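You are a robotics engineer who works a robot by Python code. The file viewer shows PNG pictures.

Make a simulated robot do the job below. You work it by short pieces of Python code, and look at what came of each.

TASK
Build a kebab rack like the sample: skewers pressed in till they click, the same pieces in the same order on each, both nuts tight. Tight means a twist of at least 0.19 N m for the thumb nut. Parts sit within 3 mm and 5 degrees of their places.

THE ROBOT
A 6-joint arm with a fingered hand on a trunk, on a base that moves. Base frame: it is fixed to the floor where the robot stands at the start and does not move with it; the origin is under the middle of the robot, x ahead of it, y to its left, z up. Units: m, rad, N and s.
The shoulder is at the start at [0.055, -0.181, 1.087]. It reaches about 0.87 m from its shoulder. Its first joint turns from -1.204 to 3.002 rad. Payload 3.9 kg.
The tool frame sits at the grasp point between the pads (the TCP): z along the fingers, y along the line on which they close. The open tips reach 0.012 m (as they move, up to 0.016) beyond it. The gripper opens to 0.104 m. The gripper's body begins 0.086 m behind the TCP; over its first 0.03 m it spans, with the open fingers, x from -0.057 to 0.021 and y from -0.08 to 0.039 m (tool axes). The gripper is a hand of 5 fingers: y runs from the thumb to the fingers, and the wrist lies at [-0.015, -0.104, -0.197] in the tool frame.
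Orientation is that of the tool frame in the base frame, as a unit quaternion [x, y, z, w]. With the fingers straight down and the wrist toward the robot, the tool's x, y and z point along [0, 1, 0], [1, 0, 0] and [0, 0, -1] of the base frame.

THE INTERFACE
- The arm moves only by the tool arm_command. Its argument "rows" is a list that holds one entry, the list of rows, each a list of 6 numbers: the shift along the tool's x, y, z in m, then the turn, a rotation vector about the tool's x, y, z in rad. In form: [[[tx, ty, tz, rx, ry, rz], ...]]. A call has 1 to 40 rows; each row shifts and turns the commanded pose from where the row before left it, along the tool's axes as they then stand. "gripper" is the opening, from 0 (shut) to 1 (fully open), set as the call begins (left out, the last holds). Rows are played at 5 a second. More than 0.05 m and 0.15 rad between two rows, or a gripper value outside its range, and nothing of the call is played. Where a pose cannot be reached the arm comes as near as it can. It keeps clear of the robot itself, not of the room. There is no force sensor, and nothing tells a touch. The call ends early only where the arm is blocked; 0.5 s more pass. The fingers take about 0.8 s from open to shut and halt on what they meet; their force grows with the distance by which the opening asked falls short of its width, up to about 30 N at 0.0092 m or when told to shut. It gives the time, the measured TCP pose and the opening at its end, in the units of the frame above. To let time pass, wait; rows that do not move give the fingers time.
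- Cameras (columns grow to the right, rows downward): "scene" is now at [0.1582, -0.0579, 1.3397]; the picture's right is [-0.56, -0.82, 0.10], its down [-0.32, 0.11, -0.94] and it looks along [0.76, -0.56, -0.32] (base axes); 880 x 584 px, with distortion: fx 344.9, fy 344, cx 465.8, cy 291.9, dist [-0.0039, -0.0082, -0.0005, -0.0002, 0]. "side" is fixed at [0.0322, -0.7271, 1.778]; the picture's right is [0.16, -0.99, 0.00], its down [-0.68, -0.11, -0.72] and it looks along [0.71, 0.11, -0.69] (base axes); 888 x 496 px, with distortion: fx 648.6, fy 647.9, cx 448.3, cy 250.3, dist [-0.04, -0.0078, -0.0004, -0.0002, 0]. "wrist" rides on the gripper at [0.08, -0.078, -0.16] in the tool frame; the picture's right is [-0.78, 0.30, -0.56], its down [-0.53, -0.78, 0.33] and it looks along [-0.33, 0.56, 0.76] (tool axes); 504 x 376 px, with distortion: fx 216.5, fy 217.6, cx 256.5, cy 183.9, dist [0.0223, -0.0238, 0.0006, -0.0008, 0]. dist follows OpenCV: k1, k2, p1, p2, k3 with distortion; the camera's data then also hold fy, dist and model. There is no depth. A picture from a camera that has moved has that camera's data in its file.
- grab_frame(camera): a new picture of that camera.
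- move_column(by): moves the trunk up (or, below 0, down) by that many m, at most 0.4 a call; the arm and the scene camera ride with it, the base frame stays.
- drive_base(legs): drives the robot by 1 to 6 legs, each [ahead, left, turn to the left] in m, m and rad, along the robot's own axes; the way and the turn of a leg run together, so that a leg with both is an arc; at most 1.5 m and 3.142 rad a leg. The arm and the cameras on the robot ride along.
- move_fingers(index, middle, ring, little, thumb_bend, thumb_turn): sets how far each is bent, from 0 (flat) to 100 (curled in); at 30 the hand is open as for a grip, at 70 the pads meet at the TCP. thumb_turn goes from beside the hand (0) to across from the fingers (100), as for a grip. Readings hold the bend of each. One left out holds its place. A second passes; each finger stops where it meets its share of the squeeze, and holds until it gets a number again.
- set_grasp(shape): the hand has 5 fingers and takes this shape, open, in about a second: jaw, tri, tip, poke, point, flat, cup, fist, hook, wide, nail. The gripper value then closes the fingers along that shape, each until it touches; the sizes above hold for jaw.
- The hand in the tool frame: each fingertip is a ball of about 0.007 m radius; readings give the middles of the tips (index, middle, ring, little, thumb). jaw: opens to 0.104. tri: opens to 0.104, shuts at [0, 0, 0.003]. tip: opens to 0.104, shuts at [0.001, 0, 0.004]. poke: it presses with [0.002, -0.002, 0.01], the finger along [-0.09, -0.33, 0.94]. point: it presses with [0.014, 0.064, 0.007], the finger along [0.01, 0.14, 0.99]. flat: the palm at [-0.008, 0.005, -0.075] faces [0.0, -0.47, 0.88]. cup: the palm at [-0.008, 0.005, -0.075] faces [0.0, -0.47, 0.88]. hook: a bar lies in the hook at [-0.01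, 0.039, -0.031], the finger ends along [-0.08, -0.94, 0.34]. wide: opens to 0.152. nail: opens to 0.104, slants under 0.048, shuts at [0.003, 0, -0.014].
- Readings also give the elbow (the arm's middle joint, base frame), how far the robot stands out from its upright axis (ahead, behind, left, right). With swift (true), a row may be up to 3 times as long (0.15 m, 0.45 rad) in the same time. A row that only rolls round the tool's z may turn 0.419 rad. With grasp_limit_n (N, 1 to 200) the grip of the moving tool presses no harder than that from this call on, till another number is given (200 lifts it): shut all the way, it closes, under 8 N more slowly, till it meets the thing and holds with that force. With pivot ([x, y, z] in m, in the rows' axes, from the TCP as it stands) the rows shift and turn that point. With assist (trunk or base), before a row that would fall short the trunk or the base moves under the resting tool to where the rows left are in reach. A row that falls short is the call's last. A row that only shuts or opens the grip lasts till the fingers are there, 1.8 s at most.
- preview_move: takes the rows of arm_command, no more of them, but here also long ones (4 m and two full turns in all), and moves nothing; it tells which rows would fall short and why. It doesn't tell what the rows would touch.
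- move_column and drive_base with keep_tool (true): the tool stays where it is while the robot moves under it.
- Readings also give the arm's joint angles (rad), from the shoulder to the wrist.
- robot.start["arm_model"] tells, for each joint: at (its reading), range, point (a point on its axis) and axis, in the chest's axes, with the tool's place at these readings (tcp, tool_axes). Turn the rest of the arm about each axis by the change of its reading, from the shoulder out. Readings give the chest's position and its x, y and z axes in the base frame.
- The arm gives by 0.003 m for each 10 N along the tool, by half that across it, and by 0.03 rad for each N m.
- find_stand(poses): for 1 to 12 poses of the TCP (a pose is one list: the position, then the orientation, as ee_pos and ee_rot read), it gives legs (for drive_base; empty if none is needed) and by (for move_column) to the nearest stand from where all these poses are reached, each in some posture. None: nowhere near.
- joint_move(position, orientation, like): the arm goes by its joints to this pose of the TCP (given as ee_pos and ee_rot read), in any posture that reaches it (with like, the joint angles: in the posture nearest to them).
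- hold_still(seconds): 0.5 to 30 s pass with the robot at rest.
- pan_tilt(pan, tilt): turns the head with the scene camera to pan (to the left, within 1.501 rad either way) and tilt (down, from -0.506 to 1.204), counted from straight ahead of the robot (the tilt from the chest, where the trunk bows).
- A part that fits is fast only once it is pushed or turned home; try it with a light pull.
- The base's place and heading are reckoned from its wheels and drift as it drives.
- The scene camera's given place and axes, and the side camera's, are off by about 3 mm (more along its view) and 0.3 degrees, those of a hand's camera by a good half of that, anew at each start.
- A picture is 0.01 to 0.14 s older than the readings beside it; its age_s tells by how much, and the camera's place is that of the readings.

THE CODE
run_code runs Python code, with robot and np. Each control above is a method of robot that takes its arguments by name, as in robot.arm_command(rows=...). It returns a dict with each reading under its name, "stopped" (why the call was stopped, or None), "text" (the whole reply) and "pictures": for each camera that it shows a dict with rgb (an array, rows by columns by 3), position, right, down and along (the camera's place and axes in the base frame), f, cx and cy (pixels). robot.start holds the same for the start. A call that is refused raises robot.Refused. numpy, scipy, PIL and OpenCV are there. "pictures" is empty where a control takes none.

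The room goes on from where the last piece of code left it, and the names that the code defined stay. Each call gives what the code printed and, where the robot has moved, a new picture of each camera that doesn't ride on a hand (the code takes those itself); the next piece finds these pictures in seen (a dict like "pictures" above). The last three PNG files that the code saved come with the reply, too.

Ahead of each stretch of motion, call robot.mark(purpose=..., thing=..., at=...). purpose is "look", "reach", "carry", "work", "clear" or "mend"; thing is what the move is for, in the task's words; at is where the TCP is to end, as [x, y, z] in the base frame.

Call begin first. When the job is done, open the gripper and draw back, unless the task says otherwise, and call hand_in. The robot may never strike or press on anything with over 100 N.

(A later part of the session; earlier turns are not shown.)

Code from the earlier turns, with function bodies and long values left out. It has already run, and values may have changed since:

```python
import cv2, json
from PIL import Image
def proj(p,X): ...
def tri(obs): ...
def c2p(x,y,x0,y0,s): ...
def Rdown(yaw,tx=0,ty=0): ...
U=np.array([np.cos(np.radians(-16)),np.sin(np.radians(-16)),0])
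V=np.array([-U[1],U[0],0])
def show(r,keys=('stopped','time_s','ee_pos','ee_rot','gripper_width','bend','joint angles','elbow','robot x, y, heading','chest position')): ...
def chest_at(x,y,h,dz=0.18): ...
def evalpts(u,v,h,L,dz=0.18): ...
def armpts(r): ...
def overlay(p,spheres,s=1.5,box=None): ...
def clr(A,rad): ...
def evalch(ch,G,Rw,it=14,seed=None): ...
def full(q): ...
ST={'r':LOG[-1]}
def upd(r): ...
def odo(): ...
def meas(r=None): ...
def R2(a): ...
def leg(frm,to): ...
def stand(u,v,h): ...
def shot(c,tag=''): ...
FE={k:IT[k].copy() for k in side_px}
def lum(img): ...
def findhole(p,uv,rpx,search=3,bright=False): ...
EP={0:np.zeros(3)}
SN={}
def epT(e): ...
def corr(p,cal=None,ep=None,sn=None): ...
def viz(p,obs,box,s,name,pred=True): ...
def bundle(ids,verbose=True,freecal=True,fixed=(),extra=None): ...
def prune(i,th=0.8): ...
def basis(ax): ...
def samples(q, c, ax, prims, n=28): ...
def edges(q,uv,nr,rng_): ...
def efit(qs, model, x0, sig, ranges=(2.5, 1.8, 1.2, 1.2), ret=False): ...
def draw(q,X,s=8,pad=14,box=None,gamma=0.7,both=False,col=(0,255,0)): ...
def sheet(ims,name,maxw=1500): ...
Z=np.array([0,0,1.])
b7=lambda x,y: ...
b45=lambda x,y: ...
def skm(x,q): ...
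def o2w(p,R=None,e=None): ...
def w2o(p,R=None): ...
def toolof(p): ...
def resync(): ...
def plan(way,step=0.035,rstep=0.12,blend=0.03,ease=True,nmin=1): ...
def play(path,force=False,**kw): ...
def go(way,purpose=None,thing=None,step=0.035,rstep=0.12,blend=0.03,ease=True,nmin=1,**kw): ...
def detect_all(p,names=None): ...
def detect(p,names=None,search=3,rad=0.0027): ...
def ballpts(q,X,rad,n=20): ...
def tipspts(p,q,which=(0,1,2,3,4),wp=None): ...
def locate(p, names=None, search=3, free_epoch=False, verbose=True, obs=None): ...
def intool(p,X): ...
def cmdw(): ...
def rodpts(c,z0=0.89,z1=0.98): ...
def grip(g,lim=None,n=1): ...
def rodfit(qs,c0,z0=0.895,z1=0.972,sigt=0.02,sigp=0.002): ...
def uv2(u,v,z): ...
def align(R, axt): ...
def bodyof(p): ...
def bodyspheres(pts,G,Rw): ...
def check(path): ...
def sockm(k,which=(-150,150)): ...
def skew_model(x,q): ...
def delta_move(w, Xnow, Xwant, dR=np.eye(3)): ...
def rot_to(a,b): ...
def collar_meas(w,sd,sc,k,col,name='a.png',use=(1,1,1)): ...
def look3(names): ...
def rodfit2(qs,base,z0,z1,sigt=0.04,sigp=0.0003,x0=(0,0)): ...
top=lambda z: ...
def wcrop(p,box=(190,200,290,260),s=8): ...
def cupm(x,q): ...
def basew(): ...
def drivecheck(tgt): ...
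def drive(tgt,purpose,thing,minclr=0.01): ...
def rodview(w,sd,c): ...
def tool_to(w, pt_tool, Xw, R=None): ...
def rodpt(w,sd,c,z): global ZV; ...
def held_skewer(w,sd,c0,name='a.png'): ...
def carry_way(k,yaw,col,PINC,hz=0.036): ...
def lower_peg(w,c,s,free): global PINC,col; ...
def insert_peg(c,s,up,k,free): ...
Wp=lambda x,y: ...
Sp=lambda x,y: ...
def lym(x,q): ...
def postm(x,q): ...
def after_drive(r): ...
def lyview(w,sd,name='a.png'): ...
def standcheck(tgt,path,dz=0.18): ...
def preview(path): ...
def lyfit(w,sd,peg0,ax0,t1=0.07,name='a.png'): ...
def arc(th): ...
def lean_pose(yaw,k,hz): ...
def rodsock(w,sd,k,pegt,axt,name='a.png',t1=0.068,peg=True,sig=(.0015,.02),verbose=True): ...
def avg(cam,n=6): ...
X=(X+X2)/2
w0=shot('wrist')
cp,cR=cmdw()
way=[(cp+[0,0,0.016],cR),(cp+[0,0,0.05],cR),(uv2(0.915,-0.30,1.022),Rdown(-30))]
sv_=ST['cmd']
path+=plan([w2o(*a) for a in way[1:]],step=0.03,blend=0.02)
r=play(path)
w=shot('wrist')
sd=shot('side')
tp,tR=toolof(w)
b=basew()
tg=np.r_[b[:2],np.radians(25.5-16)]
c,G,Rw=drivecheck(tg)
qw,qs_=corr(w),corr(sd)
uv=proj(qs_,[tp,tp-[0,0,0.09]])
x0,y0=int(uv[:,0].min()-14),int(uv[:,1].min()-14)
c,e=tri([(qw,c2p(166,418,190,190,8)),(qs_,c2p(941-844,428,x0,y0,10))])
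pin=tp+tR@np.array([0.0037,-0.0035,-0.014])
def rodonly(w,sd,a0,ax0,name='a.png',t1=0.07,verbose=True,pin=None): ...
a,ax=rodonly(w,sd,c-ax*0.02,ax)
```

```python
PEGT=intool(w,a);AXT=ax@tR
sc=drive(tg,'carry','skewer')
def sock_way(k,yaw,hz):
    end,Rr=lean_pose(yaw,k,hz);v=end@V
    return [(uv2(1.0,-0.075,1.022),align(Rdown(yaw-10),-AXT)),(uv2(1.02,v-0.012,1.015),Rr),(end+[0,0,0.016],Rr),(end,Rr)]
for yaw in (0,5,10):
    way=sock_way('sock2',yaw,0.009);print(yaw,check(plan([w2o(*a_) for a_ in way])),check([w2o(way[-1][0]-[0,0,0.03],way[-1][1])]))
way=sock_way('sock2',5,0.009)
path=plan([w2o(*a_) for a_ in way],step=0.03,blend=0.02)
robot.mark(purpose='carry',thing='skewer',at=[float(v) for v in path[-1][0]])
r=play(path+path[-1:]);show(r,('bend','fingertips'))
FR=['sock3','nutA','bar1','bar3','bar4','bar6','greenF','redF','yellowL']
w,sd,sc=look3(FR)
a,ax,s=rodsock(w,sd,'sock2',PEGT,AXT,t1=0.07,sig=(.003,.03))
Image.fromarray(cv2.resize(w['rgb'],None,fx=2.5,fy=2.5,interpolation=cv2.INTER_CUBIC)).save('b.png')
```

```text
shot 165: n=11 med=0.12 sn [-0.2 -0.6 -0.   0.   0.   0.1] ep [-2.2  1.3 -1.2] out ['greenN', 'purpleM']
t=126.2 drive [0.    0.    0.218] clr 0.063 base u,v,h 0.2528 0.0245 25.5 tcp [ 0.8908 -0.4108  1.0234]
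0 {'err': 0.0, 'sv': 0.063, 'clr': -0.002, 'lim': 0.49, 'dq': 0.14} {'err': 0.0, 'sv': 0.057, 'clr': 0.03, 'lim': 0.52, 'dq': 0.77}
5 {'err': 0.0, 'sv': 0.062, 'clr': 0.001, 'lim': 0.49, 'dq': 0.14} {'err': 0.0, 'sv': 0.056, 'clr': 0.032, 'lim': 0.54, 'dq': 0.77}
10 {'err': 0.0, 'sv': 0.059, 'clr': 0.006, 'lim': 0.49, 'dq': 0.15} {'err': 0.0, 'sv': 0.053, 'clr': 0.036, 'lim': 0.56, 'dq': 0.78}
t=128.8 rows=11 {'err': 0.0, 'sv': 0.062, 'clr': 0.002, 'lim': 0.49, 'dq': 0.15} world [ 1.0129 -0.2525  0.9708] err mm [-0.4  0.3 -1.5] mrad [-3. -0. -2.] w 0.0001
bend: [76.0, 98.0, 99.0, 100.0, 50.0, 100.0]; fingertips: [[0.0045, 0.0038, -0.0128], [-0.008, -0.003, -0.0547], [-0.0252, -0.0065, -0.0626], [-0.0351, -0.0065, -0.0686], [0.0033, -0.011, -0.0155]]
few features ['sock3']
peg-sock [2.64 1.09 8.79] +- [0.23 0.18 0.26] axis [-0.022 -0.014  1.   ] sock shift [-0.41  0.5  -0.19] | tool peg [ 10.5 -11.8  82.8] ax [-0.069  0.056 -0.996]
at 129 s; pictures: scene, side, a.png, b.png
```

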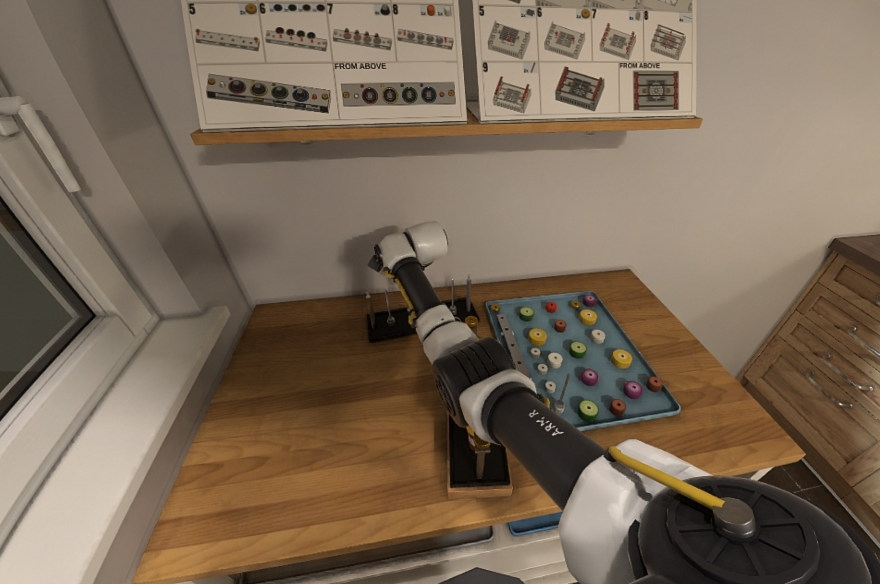

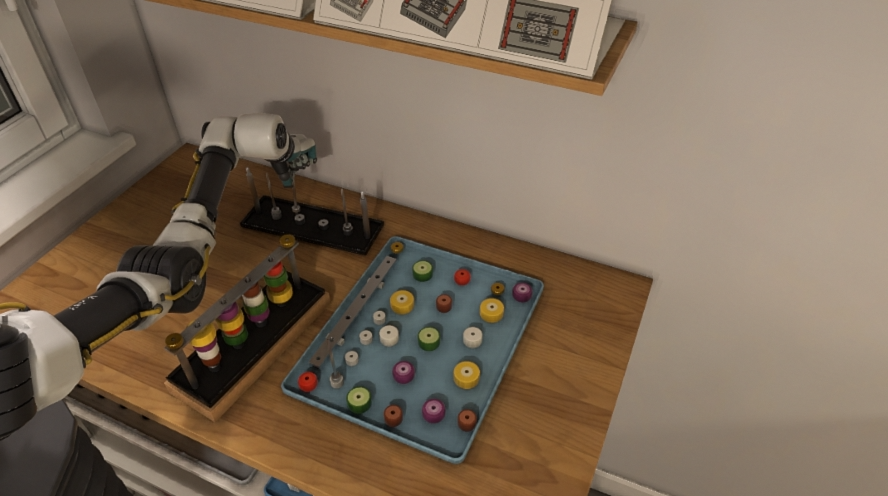

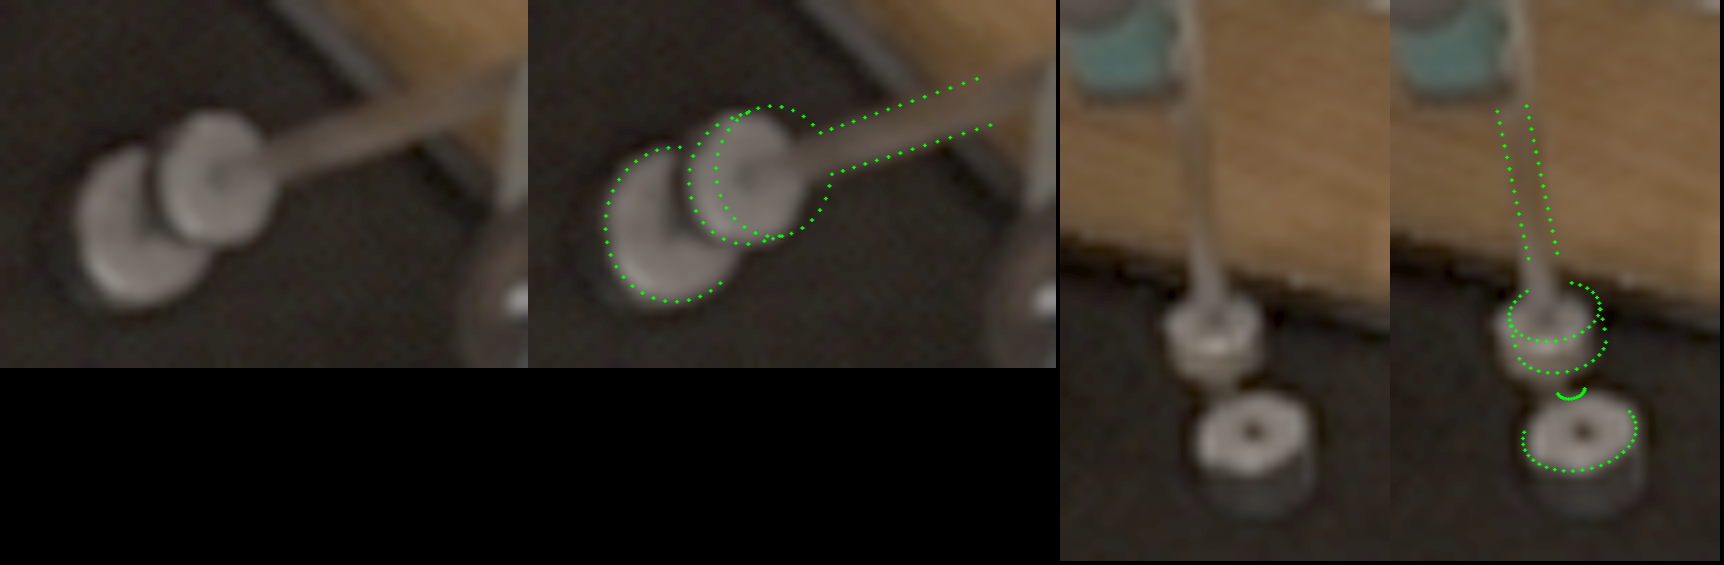

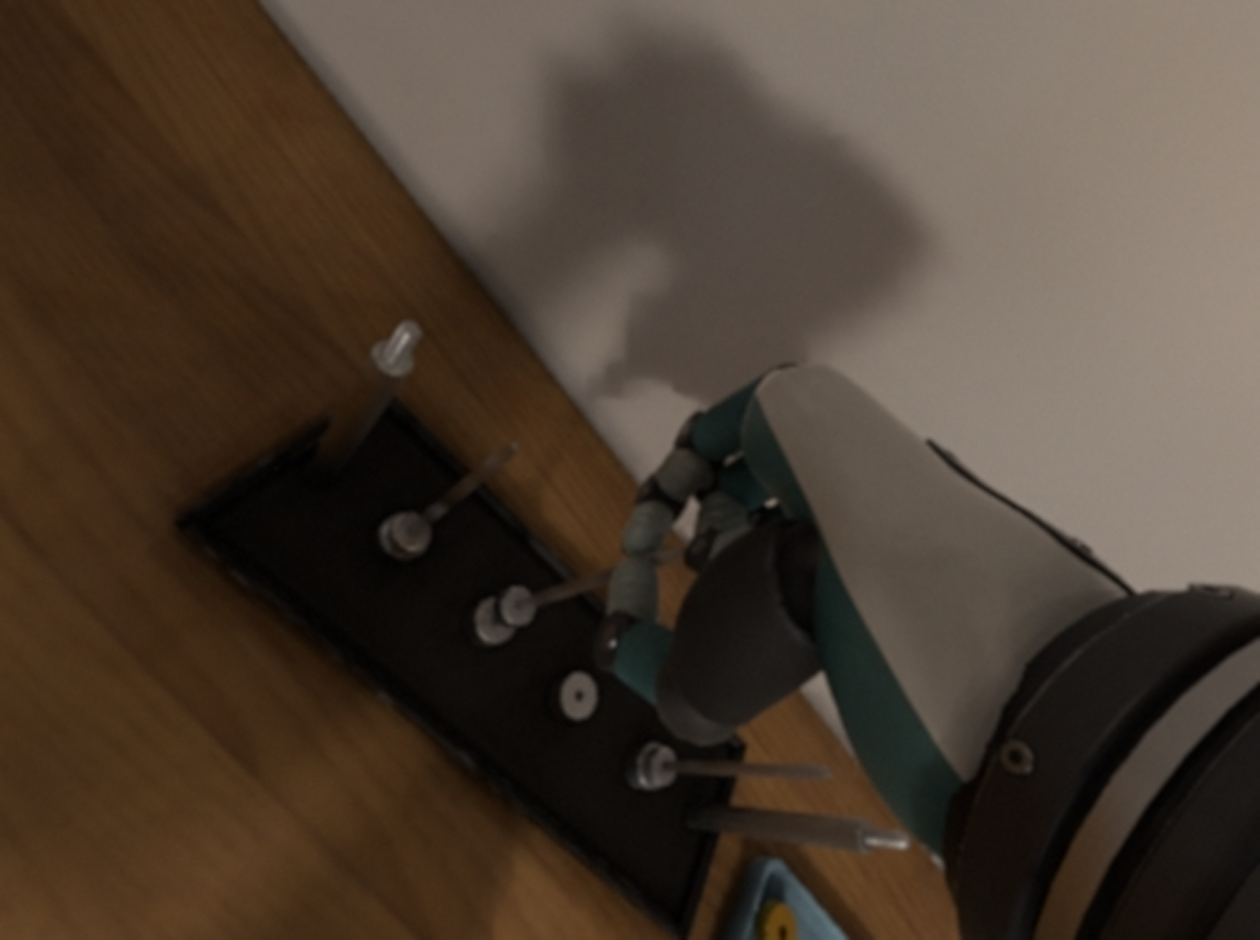

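```python
from scipy.ndimage import map_coordinates, gaussian_filter
def escore(q,X,T):
    if 'gx' not in q['_c']:
        g=(q['rgb'].astype(np.float32)/255)**0.7
        q['_c']['gx']=[gaussian_filter(g[...,c],0.7,order=(0,1)) for c in range(3)];q['_c']['gy']=[gaussian_filter(g[...,c],0.7,order=(1,0)) for c in range(3)]
    uv=proj(q,X);t2=proj(q,X+T*1e-4)-uv;t2/=np.linalg.norm(t2,axis=1)[:,None];nr=np.c_[t2[:,1],-t2[:,0]]
    d=np.array([map_coordinates(q['_c']['gx'][c],uv.T[::-1],order=1)*nr[:,0]+map_coordinates(q['_c']['gy'][c],uv.T[::-1],order=1)*nr[:,1] for c in range(3)])
    return np.sqrt(np.linalg.norm(d,axis=0)).mean()
def cq(p):
    p.setdefault('_c',{});return corr(p)
def rodinit(w,sd,pegt,rng=0.007):
    tp,tR=toolof(w);ft=np.array(w['read']['fingertips']);pin=tp+tR@((ft[0]+ft[4])/2+[-0.0005,-0.001,0]);qs=[cq(w),cq(sd)];best=[]
    for dx in np.arange(-rng,rng+1e-9,0.001):
        for dy in np.arange(-rng,rng+1e-9,0.001):
            a=tp+tR@(pegt+[dx,dy,0]);ax=(pin-a)/np.linalg.norm(pin-a)
            best.append((sum(escore(q,*samples(q,a,ax,[('s',0.04,0.065,0.0025,5),('c',0.020,0.0085,(-150,150))],n=32)) for q in qs),dx,dy,a,ax))
    best.sort(key=lambda t:-t[0]);print('init',[(round(b_[0],3),round(b_[1]*1e3),round(b_[2]*1e3)) for b_ in best[:3]])
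    return intool(w,best[0][3]),best[0][4]@tR
locate(w,obs={k:v for k,v in detect(w,['sock3','nutA']).items()},verbose=False)
PEGT,AXT=rodinit(w,sd,PEGT+[0.003,0,0])
a,ax,s=rodsock(w,sd,'sock2',PEGT,AXT,t1=0.07,peg=False)
```

```text
few features ['sock3']
init [(np.float64(0.658), 3, -3), (np.float64(0.65), 3, -2), (np.float64(0.65), 2, -3)]
peg-sock [-0.34  4.1   6.95] +- [0.21 0.17 0.24] axis [ 0.029 -0.066  0.997] sock shift [-0.41  0.5  -0.19] | tool peg [ 13.8 -14.6  84.3] ax [-0.124  0.102 -0.987]
at 129 s; pictures: a.png
```

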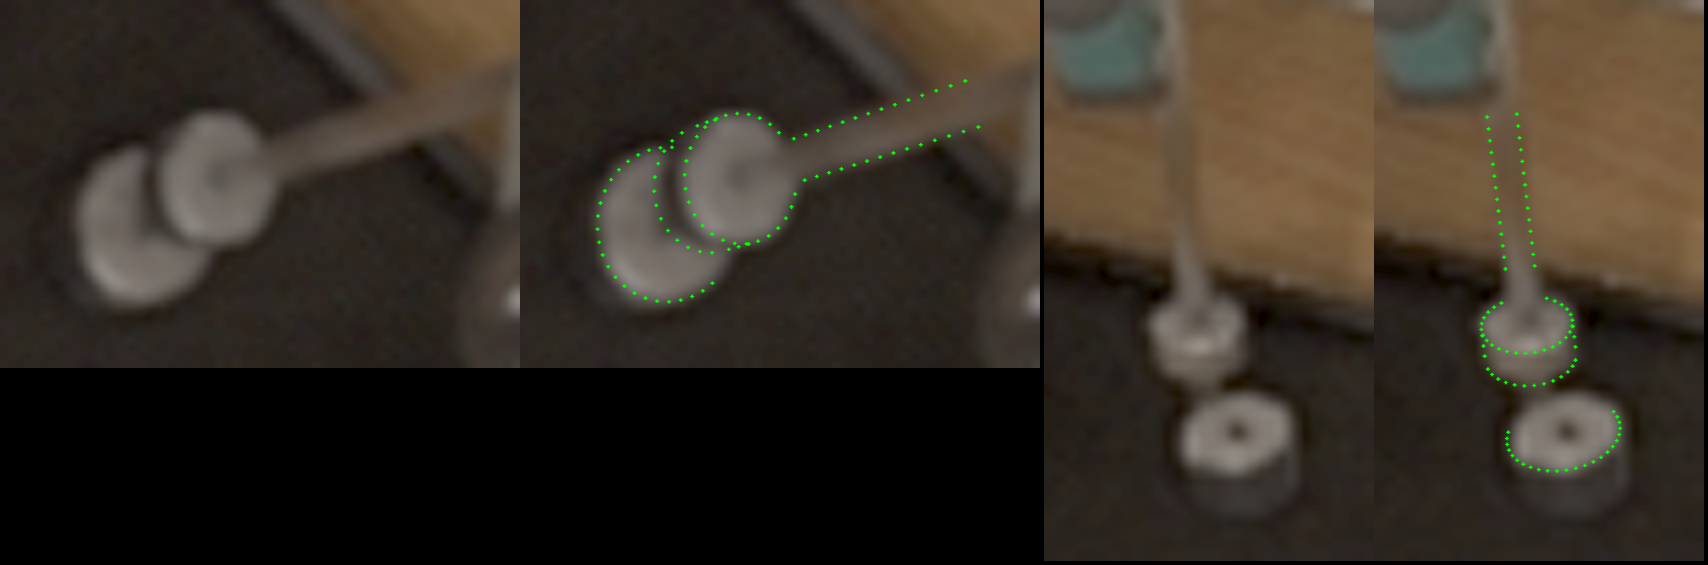

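```python
def rodsock(w,sd,k,pegt,axt,name='a.png',t1=0.068,peg=False,sig=(.0015,.02),verbose=True):
    tp,tR=toolof(w);p0=tp+tR@pegt;a0=tR@axt;e1,e2,_=basis(a0)
    def unp(x):
        a=a0+x[3]*e1+x[4]*e2;return x[:3],a/np.linalg.norm(a),x[5:8]
    def m(x,q):
        a,ax,s=unp(x)
        if q['cam']=='wrist': pr=[('s',0.036,t1,0.0027,14),('c',0.020,0.0085,(-150,150))]
        else: pr=[('s',0.030,t1,0.0027,14),('s',0.0135,0.0185,0.0085,3),('c',0.020,0.0085,(90,150)),('c',0.020,0.0085,(210,270)),('c',0.020,0.0085,(-80,80)),('c',0.012,0.0085,(-75,-45)),('c',0.012,0.0085,(45,75))]
        A=samples(q,a,ax,pr,n=36);B=samples(q,s,Z,[('c',0,0.0108,(-100,100))],n=40)
        return np.vstack([A[0],B[0]]),np.vstack([A[1],B[1]])
    qs=[corr(w),corr(sd)];x,s_=efit(qs,m,np.r_[p0,0,0,FE[k]],[sig[0]]*3+[sig[1]]*2+[.0007,.0007,.0003],ranges=(1.8,1.4,1.2,1))
    a,ax,s=unp(x)
    sheet([draw(q,m(x,q)[0],sc_,9,gamma=0.6,both=True) for q,sc_ in zip(qs,(8,11))],name,1900)
    if verbose: print('peg-sock',((a-s)*1e3).round(2),'+-',(s_[:3]*1e3).round(2),'axis',ax.round(3),'sock shift',((s-FE[k])*1e3).round(2),'| tool peg',(intool(w,a)*1e3).round(1),'ax',(ax@tR).round(3))
    return a,ax,s
a,ax,s=rodsock(w,sd,'sock2',intool(w,a),ax@toolof(w)[1])
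def look2(k):
    w=shot('wrist');o=detect(w,[n for n in('sock2','sock3','nutA','bar1','greenF') if n!=k and n in FE]);
    if len(o)>=2: locate(w,obs=o,verbose=False)
    return w,shot('side')
def rodstep(k,hz,tilt=True,purpose='carry',step=0.005):
    global w,sd,a,ax,s,PEGT,AXT
    PEGT=intool(w,a);AXT=ax@toolof(w)[1]
    p1,R1=delta_move(w,a,s+[0,0,hz],rot_to(ax,Z) if tilt else np.eye(3))
    path=plan([w2o(p1,R1)],step=step,rstep=0.04);robot.mark(purpose=purpose,thing='skewer',at=[float(v) for v in path[-1][0]])
    r=play(path+path[-1:]);print(r['fingertips'][0],r['fingertips'][4])
    w,sd=look2(k);PEGT,AXT=rodinit(w,sd,PEGT,0.003);a,ax,s=rodsock(w,sd,k,PEGT,AXT)
rodstep('sock2',0.003)
```

```text
peg-sock [-0.37  4.13  6.62] +- [0.22 0.18 0.23] axis [ 0.03  -0.067  0.997] sock shift [-0.4   0.52 -0.18] | tool peg [ 13.9 -14.7  84.6] ax [-0.126  0.102 -0.987]
t=130.3 rows=5 {'err': 0.0, 'sv': 0.066, 'clr': 0.019, 'lim': 0.52, 'dq': 0.03} world [ 1.0106 -0.2516  0.9678] err mm [-0.5 -0.4 -1.5] mrad [ 2. -3. -2.] w 0.0001
[0.0045, 0.0038, -0.0128] [0.0033, -0.011, -0.0155]
init [(np.float64(0.697), 1, -1), (np.float64(0.682), 2, -1), (np.float64(0.677), 1, 0)]
peg-sock [-1.54  1.56  3.87] +- [0.21 0.17 0.21] axis [ 0.02  -0.025  0.999] sock shift [-0.09  0.47 -0.31] | tool peg [ 16.1 -16.3  83. ] ax [-0.152  0.122 -0.981]
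at 130 s; pictures: scene, side, a.png
```

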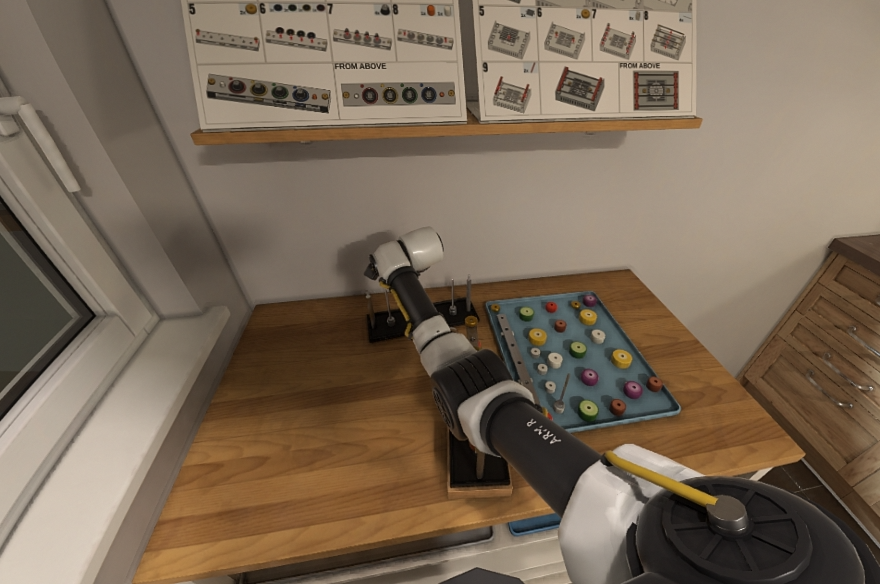

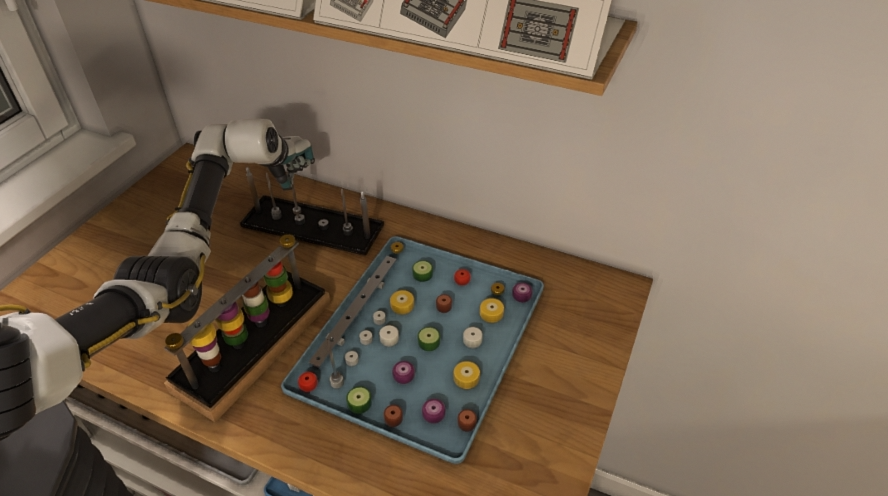

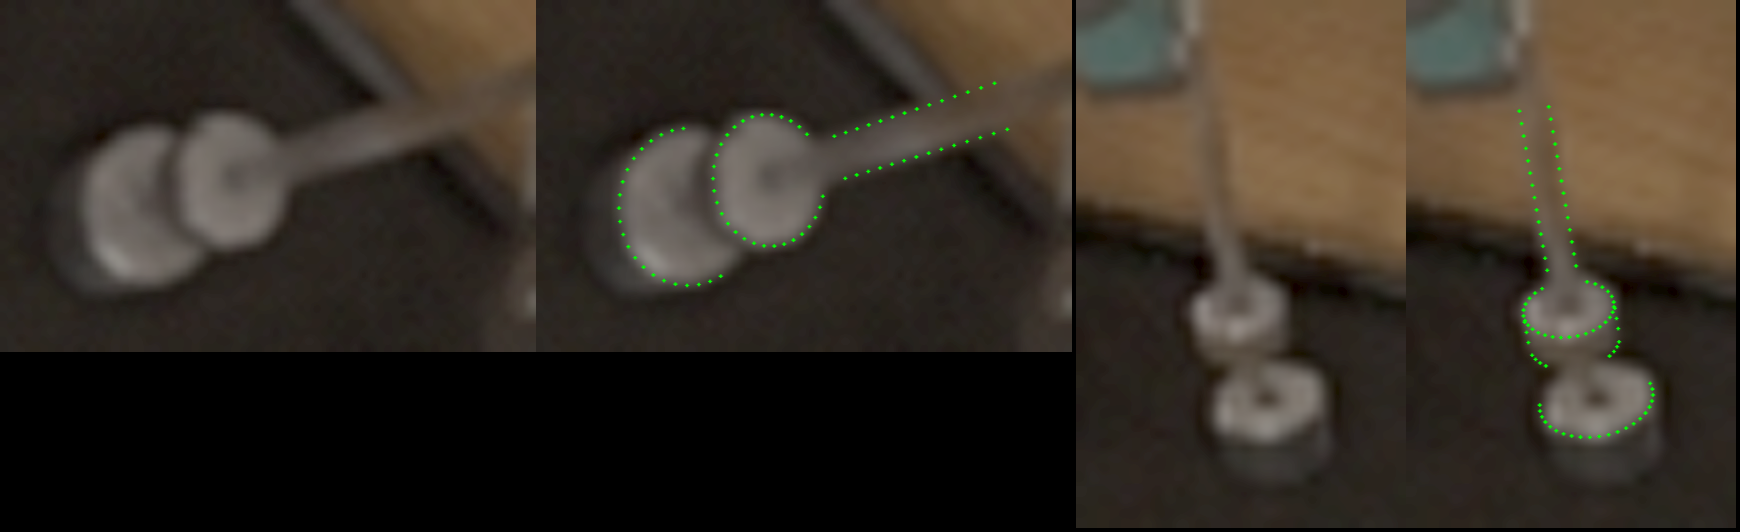

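```python
rodstep('sock2',0.0018,tilt=False)
```

```text
t=131.2 rows=2 {'err': 0.0, 'sv': 0.07, 'clr': 0.021, 'lim': 0.52, 'dq': 0.03} world [ 1.0126 -0.2525  0.9678] err mm [0.  0.2 0.6] mrad [ 2. -3. -2.] w 0.0001
[0.0047, 0.0041, -0.0126] [0.0025, -0.0099, -0.0135]
init [(np.float64(0.637), -2, 3), (np.float64(0.634), -1, 3), (np.float64(0.624), -2, 2)]
peg-sock [2.42 0.73 1.24] +- [0.26 0.22 0.32] axis [-0.008 -0.03   1.   ] sock shift [-0.89  0.26 -0.07] | tool peg [ 15.2 -12.9  84.8] ax [-0.152  0.093 -0.984]
at 131 s; pictures: scene, side, a.png
```

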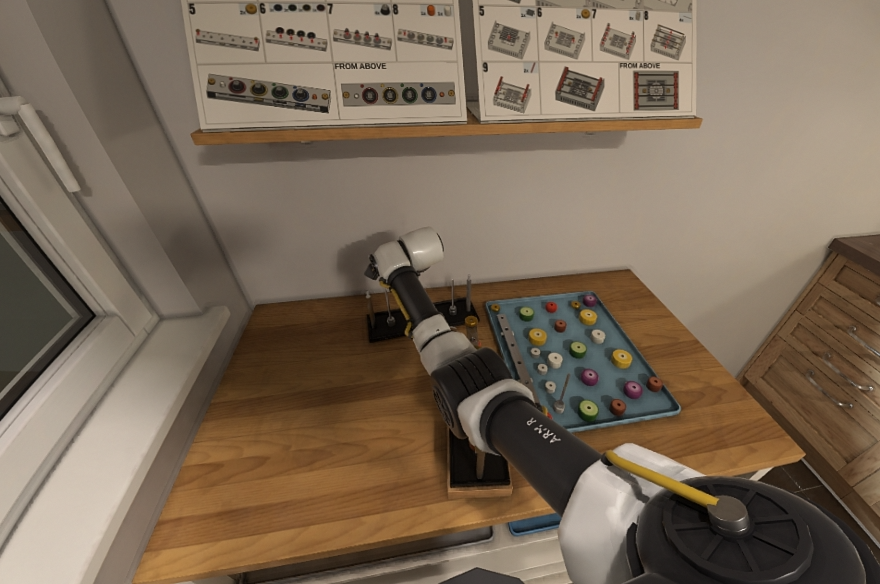

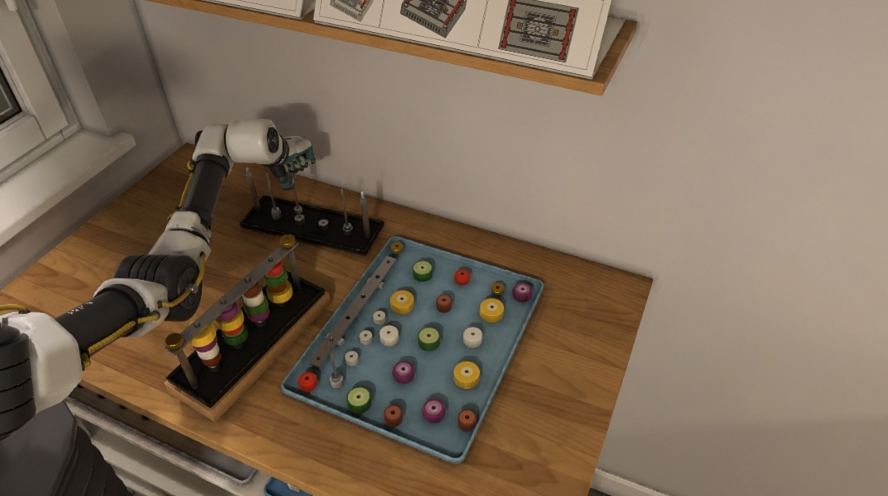

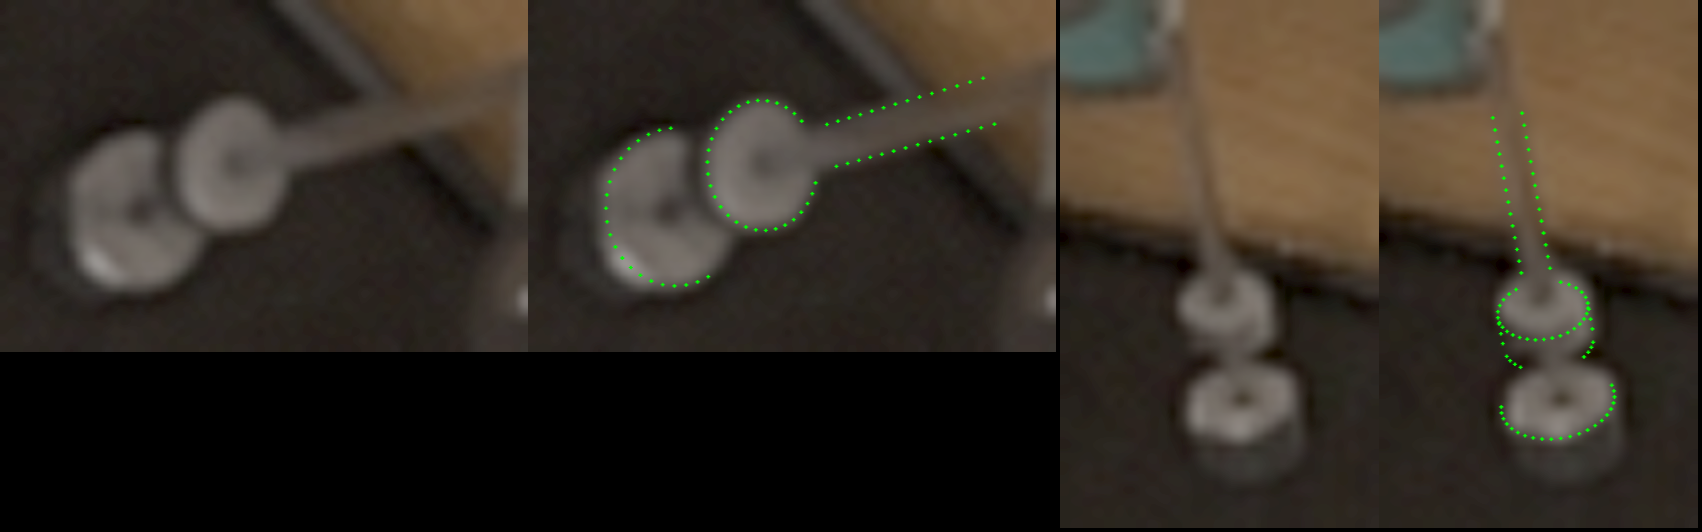

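```python
w=avg('wrist',4);sd=avg('side',4)
def rodinit(w,sd,pegt,rng=0.007,dzs=(0,)):
    tp,tR=toolof(w);ft=np.array(w['read']['fingertips']);pin=tp+tR@((ft[0]+ft[4])/2+[-0.002,-0.001,0]);qs=[cq(w),cq(sd)];best=[]
    for dz in dzs:
      for dx in np.arange(-rng,rng+1e-9,0.001):
        for dy in np.arange(-rng,rng+1e-9,0.001):
            a=tp+tR@(pegt+[dx,dy,dz]);ax=(pin-a)/np.linalg.norm(pin-a)
            best.append((sum(escore(q,*samples(q,a,ax,[('s',0.04,0.065,0.0025,3),('c',0.020,0.0085,(-150,150))],n=32)) for q in qs),dx,dy,dz,a,ax))
    best.sort(key=lambda t:-t[0]);print('init',[(round(float(b_[0]),3),round(b_[1]*1e3),round(b_[2]*1e3),round(b_[3]*1e3)) for b_ in best[:3]])
    return intool(w,best[0][4]),best[0][5]@tR
def socklock(w,ks=('sock3',)):
    # shift a wrist picture's pose so that the given socket rims fit
    q=corr(w)
    x,s_=efit([q],lambda x,q:[np.vstack(t) for t in zip(*[samples(q,FE[k]+np.r_[x,0],Z,[('c',0,0.0108,ang)],n=40) for k,ang in ks])],[0,0],[.002,.002],ranges=(2.5,1.8,1.2,1))
    Rz,t=epT(EP[w['epoch']]);sn=SN.get(w['i'],np.zeros(6)).copy();sn[3:]-=Rz.T@np.r_[x,0];SN[w['i']]=sn;return x
print(socklock(w,[('sock3',(-180,170)),('sock2',(-100,100))]))
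PEGT,AXT=rodinit(w,sd,PEGT,0.004,(-0.002,-0.001,0,0.001));a,ax,s=rodsock(w,sd,'sock2',PEGT,AXT)
```

```text
[-0.0022  0.0013]
init [(0.707, 1, 0, 1), (0.706, 2, 0, 1), (0.706, 2, -1, 0)]
peg-sock [2.97 0.62 3.18] +- [0.21 0.17 0.22] axis [-0.016 -0.022  1.   ] sock shift [-0.1  -0.01 -0.08] | tool peg [ 15.9 -13.5  82.7] ax [-0.144  0.085 -0.986]
at 131 s; pictures: a.png
```

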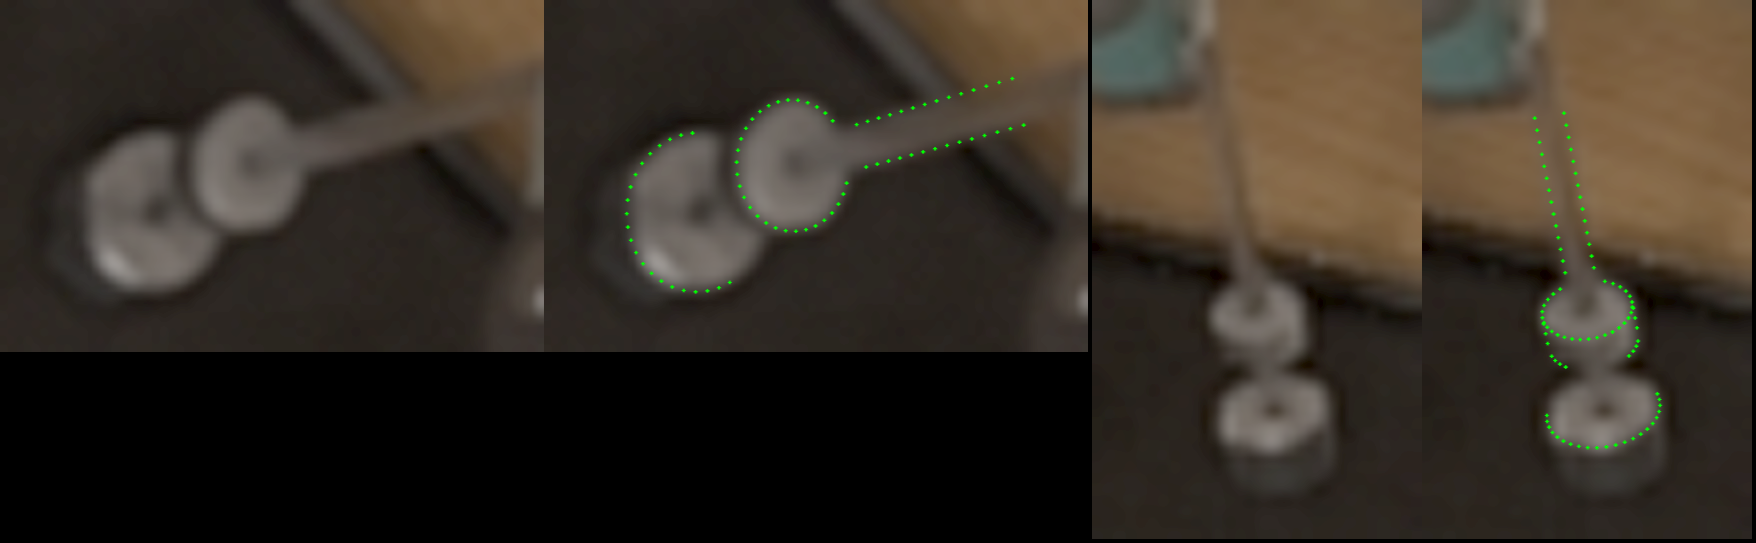

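```python
def look2(k):
    w=avg('wrist',3);sd=avg('side',3)
    ks=[(n,(-180,170)) for n in('sock2','sock3') if n!=k and n not in FULL]+[(k,(-100,100))]+[(n,(-70,70)) for n in FULL]
    x=socklock(w,ks);x2=socklock(w,ks);print('lock',((x+x2)*1e3).round(1))
    return w,sd
FULL=['sock1','sock4']
def rodstep(k,hz,tilt=True,purpose='carry',step=0.005):
    global w,sd,a,ax,s,PEGT,AXT
    PEGT=intool(w,a);AXT=ax@toolof(w)[1]
    p1,R1=delta_move(w,a,s+[0,0,hz],rot_to(ax,Z) if tilt else np.eye(3))
    path=plan([w2o(p1,R1)],step=step,rstep=0.04,nmin=2);robot.mark(purpose=purpose,thing='skewer',at=[float(v) for v in path[-1][0]])
    r=play(path+path[-1:]);print(r['fingertips'][0],r['fingertips'][4])
    w,sd=look2(k);PEGT,AXT=rodinit(w,sd,PEGT,0.003,(-0.001,0,0.001));a,ax,s=rodsock(w,sd,k,PEGT,AXT)
rodstep('sock2',0.0018,tilt=False)
```

```text
t=132.2 rows=3 {'err': 0.0, 'sv': 0.072, 'clr': 0.017, 'lim': 0.52, 'dq': 0.01} world [ 1.0104 -0.2538  0.9655] err mm [ 0.8 -0.4 -0.3] mrad [ 2. -0. -2.] w 0.0001
[0.0047, 0.0041, -0.0126] [0.0025, -0.0099, -0.0135]
lock [-1.3  2.7]
init [(0.75, 0, -1, -1), (0.75, 1, -1, -1), (0.75, 0, 0, 0)]
peg-sock [-0.69  0.29  1.49] +- [0.21 0.17 0.25] axis [-0.019 -0.023  1.   ] sock shift [ 0.   -0.12 -0.03] | tool peg [ 16.3 -13.8  81.6] ax [-0.143  0.085 -0.986]
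at 132 s; pictures: scene, side, a.png
```

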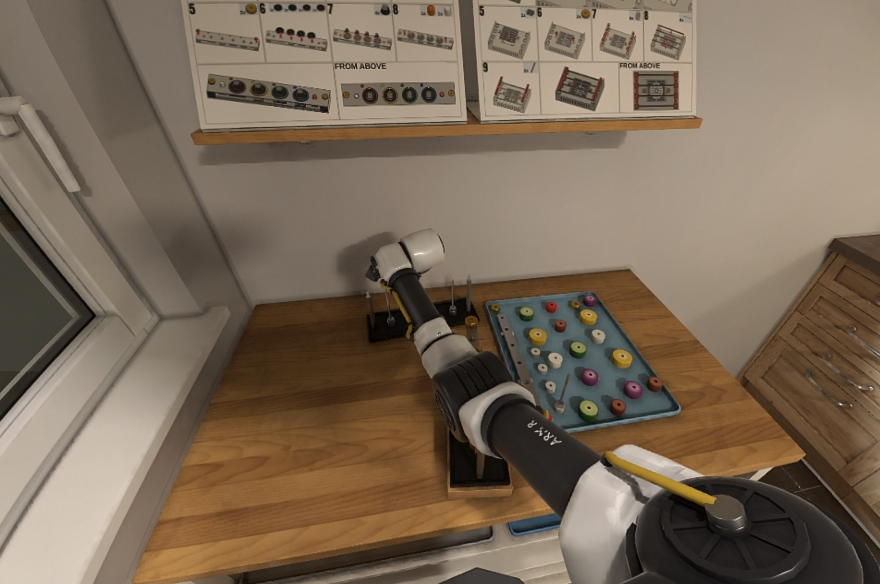

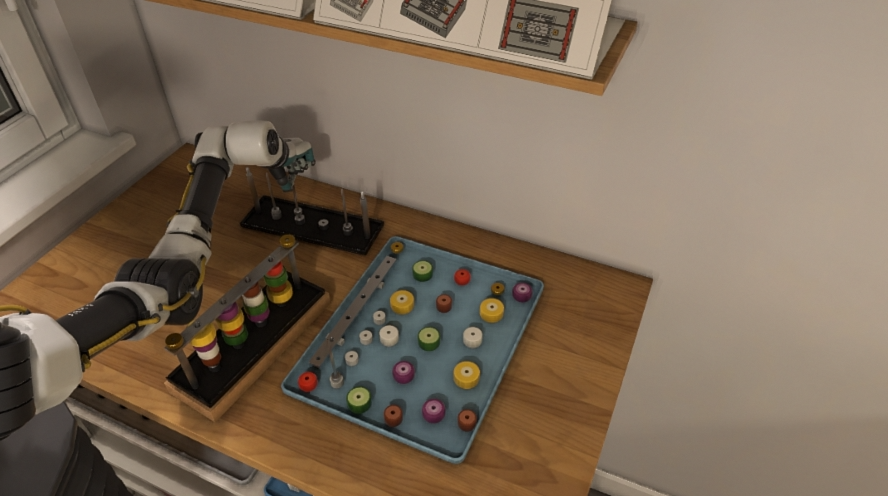

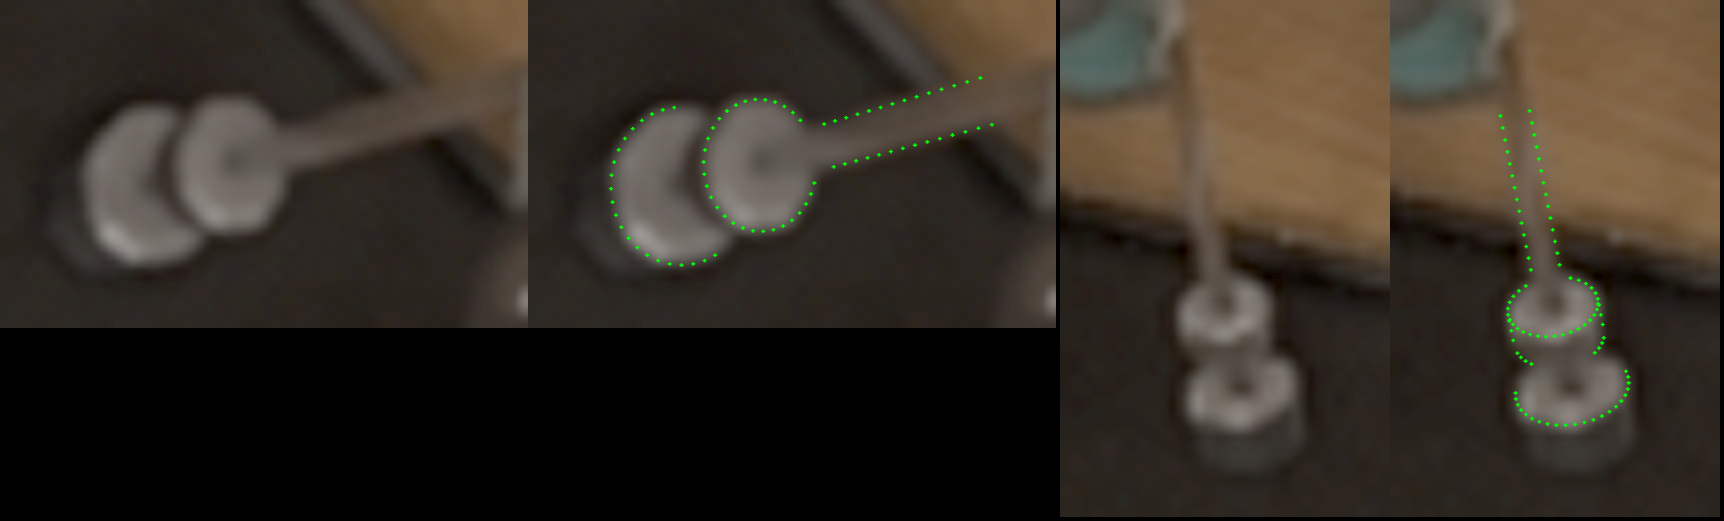

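```python
def rodin(k,d,zs,**kw):
    global w,sd,a,ax,s,PEGT,AXT
    PEGT=intool(w,a);AXT=ax@toolof(w)[1];cp,cR=cmdw();d=np.array(d,float)
    robot.mark(purpose='work',thing='skewer',at=[float(v) for v in w2o(cp+d-[0,0,zs[-1]])])
    r=play([w2o(cp+d-[0,0,z],cR) for z in zs],**kw);print(r['fingertips'][0],r['fingertips'][4])
    w,sd=look2(k);PEGT,AXT=rodinit(w,sd,PEGT,0.002,(-0.004,-0.003,-0.002,-0.001,0,0.001));a,ax,s=rodsock(w,sd,k,PEGT,AXT)
rodin('sock2',[0.0006,-0.0003,0],(0.0002,0.0008,0.0024,0.004))
```

```text
t=133.3 rows=4 {'err': 0.0, 'sv': 0.072, 'clr': 0.017, 'lim': 0.52, 'dq': 0.02} world [ 1.0096 -0.2539  0.9616] err mm [-0.6 -0.2 -0.2] mrad [ 2. -0. -2.] w 0.0001
[0.0047, 0.0041, -0.0126] [0.0025, -0.0099, -0.0135]
lock [-0.7  1.3]
init [(0.733, 0, 0, 1), (0.722, 1, 0, 1), (0.72, 0, -1, 0)]
peg-sock [ 0.54 -0.23 -3.49] +- [0.21 0.18 0.22] axis [-0.019 -0.021  1.   ] sock shift [-0.12 -0.04 -0.1 ] | tool peg [ 16.5 -13.5  82.6] ax [-0.144  0.083 -0.986]
at 133 s; pictures: scene, side, a.png
```

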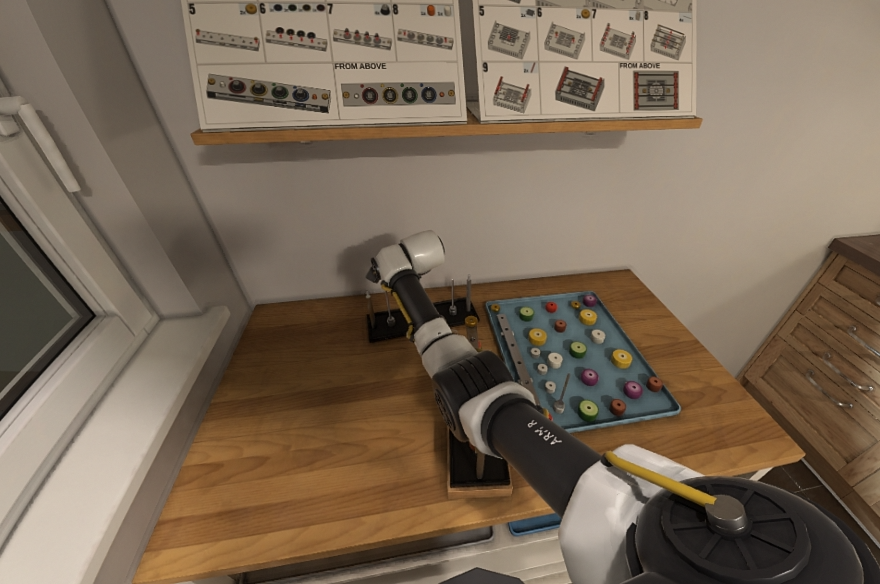

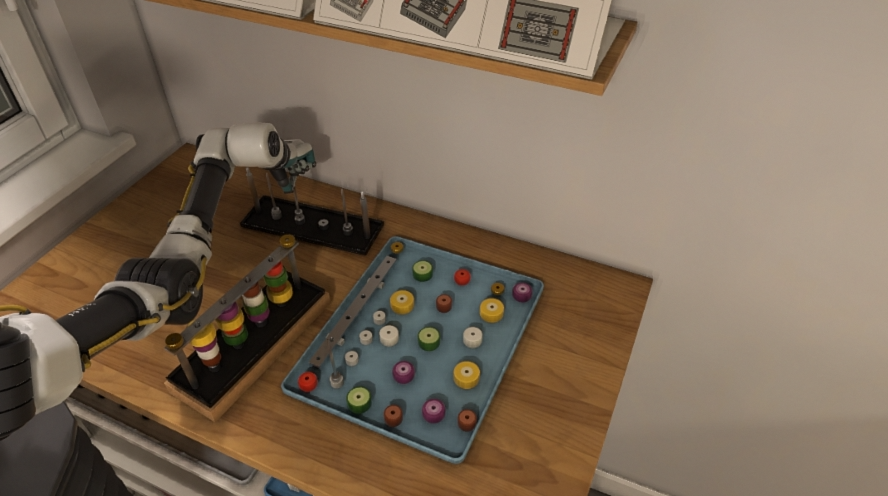

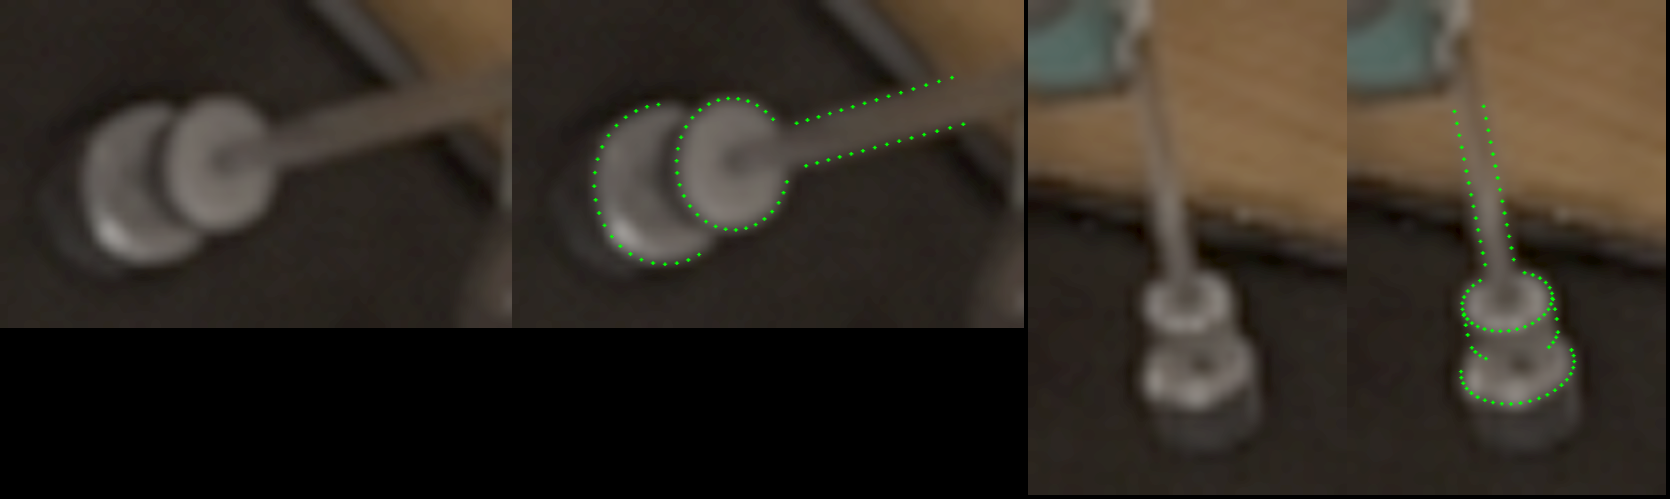

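```python
cp,cR=cmdw();d=np.array([0.0011,0.0017,0])
robot.mark(purpose='work',thing='skewer',at=[float(v) for v in w2o(cp+d-[0,0,0.016])])
r=play([w2o(cp+d*f-[0,0,z],cR) for f,z in ((0.4,0.0015),(0.8,0.0045),(1,0.0072))]);print(r['fingertips'][0],r['fingertips'][4])
ft=np.array(r['fingertips'])
if ft[0,1]-ft[4,1]>0.013:
    cp,cR=cmdw();r=play([w2o(cp-[0,0,z],cR) for z in (0.0005,0.002,0.004,0.006,0.008)],gripper=0,grasp_limit_n=9);print(r['fingertips'][0],r['fingertips'][4])
w,sd=look2('sock2');tp,tR=toolof(w)
a,ax,s=rodsock(w,sd,'sock2',intool(w,FE['sock2']-[0,0,0.0115]),Z@tR)
Image.fromarray(wcrop(w,(180,190,300,270),9)).save('b.png')
```

```text
t=134.4 rows=3 {'err': 0.0, 'sv': 0.07, 'clr': 0.017, 'lim': 0.52, 'dq': 0.02} world [ 1.011  -0.2528  0.9546] err mm [-0.3 -0.8 -0. ] mrad [ 2. -3. -2.] w 0.0001
[0.0047, 0.0041, -0.0126] [0.0025, -0.0099, -0.0135]
t=135.9 rows=5 {'err': 0.0, 'sv': 0.068, 'clr': 0.016, 'lim': 0.52, 'dq': 0.01} world [ 1.0114 -0.2522  0.951 ] err mm [ 0.1 -0.2  4.4] mrad [-1. -6. -2.] w 0.0001
[0.0052, 0.0039, -0.0137] [0.0021, -0.0123, -0.0156]
lock [-1.   1.1]
peg-sock [  0.23  -0.23 -11.77] +- [0.23 0.18 0.22] axis [-0.011  0.009  1.   ] sock shift [-0.11 -0.07 -0.22] | tool peg [ 13.9 -15.9  80.9] ax [-0.114  0.1   -0.988]
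Traceback (most recent call last):
  File "code120", line 9, in <module>
    Image.fromarray(wcrop(w,(180,190,300,270),9)).save('b.png')
                    ~~~~~^^^^^^^^^^^^^^^^^^^^^^^
  File "code49", line 9, in wcrop
    def wcrop(p,box=(190,200,290,260),s=8): return draw(corr(p),[[0,0,0]],s,box=box,gamma=0.55)
                                                   ~~~~^^^^^^^^^^^^^^^^^^^^^^^^^^^^^^^^^^^^^^^^
  File "code25", line 53, in draw
    for u in uv: cv2.circle(im,(int(round(((u[0]-x0+.5)*s-.5)*16)),int(round(((u[1]-y0+.5)*s-.5)*16))),20,col,-1,cv2.LINE_AA,4)
                 ~~~~~~~~~~^^^^^^^^^^^^^^^^^^^^^^^^^^^^^^^^^^^^^^^^^^^^^^^^^^^^^^^^^^^^^^^^^^^^^^^^^^^^^^^^^^^^^^^^^^^^^^^^^^^^
cv2.error: OpenCV(4.12.0) :-1: error: (-5:Bad argument) in function 'circle'
> Overload resolution failed:
>  - Can't parse 'center'. Sequence item with index 0 has a wrong type
>  - Can't parse 'center'. Sequence item with index 0 has a wrong type
at 136 s; pictures: scene, side, a.png
```

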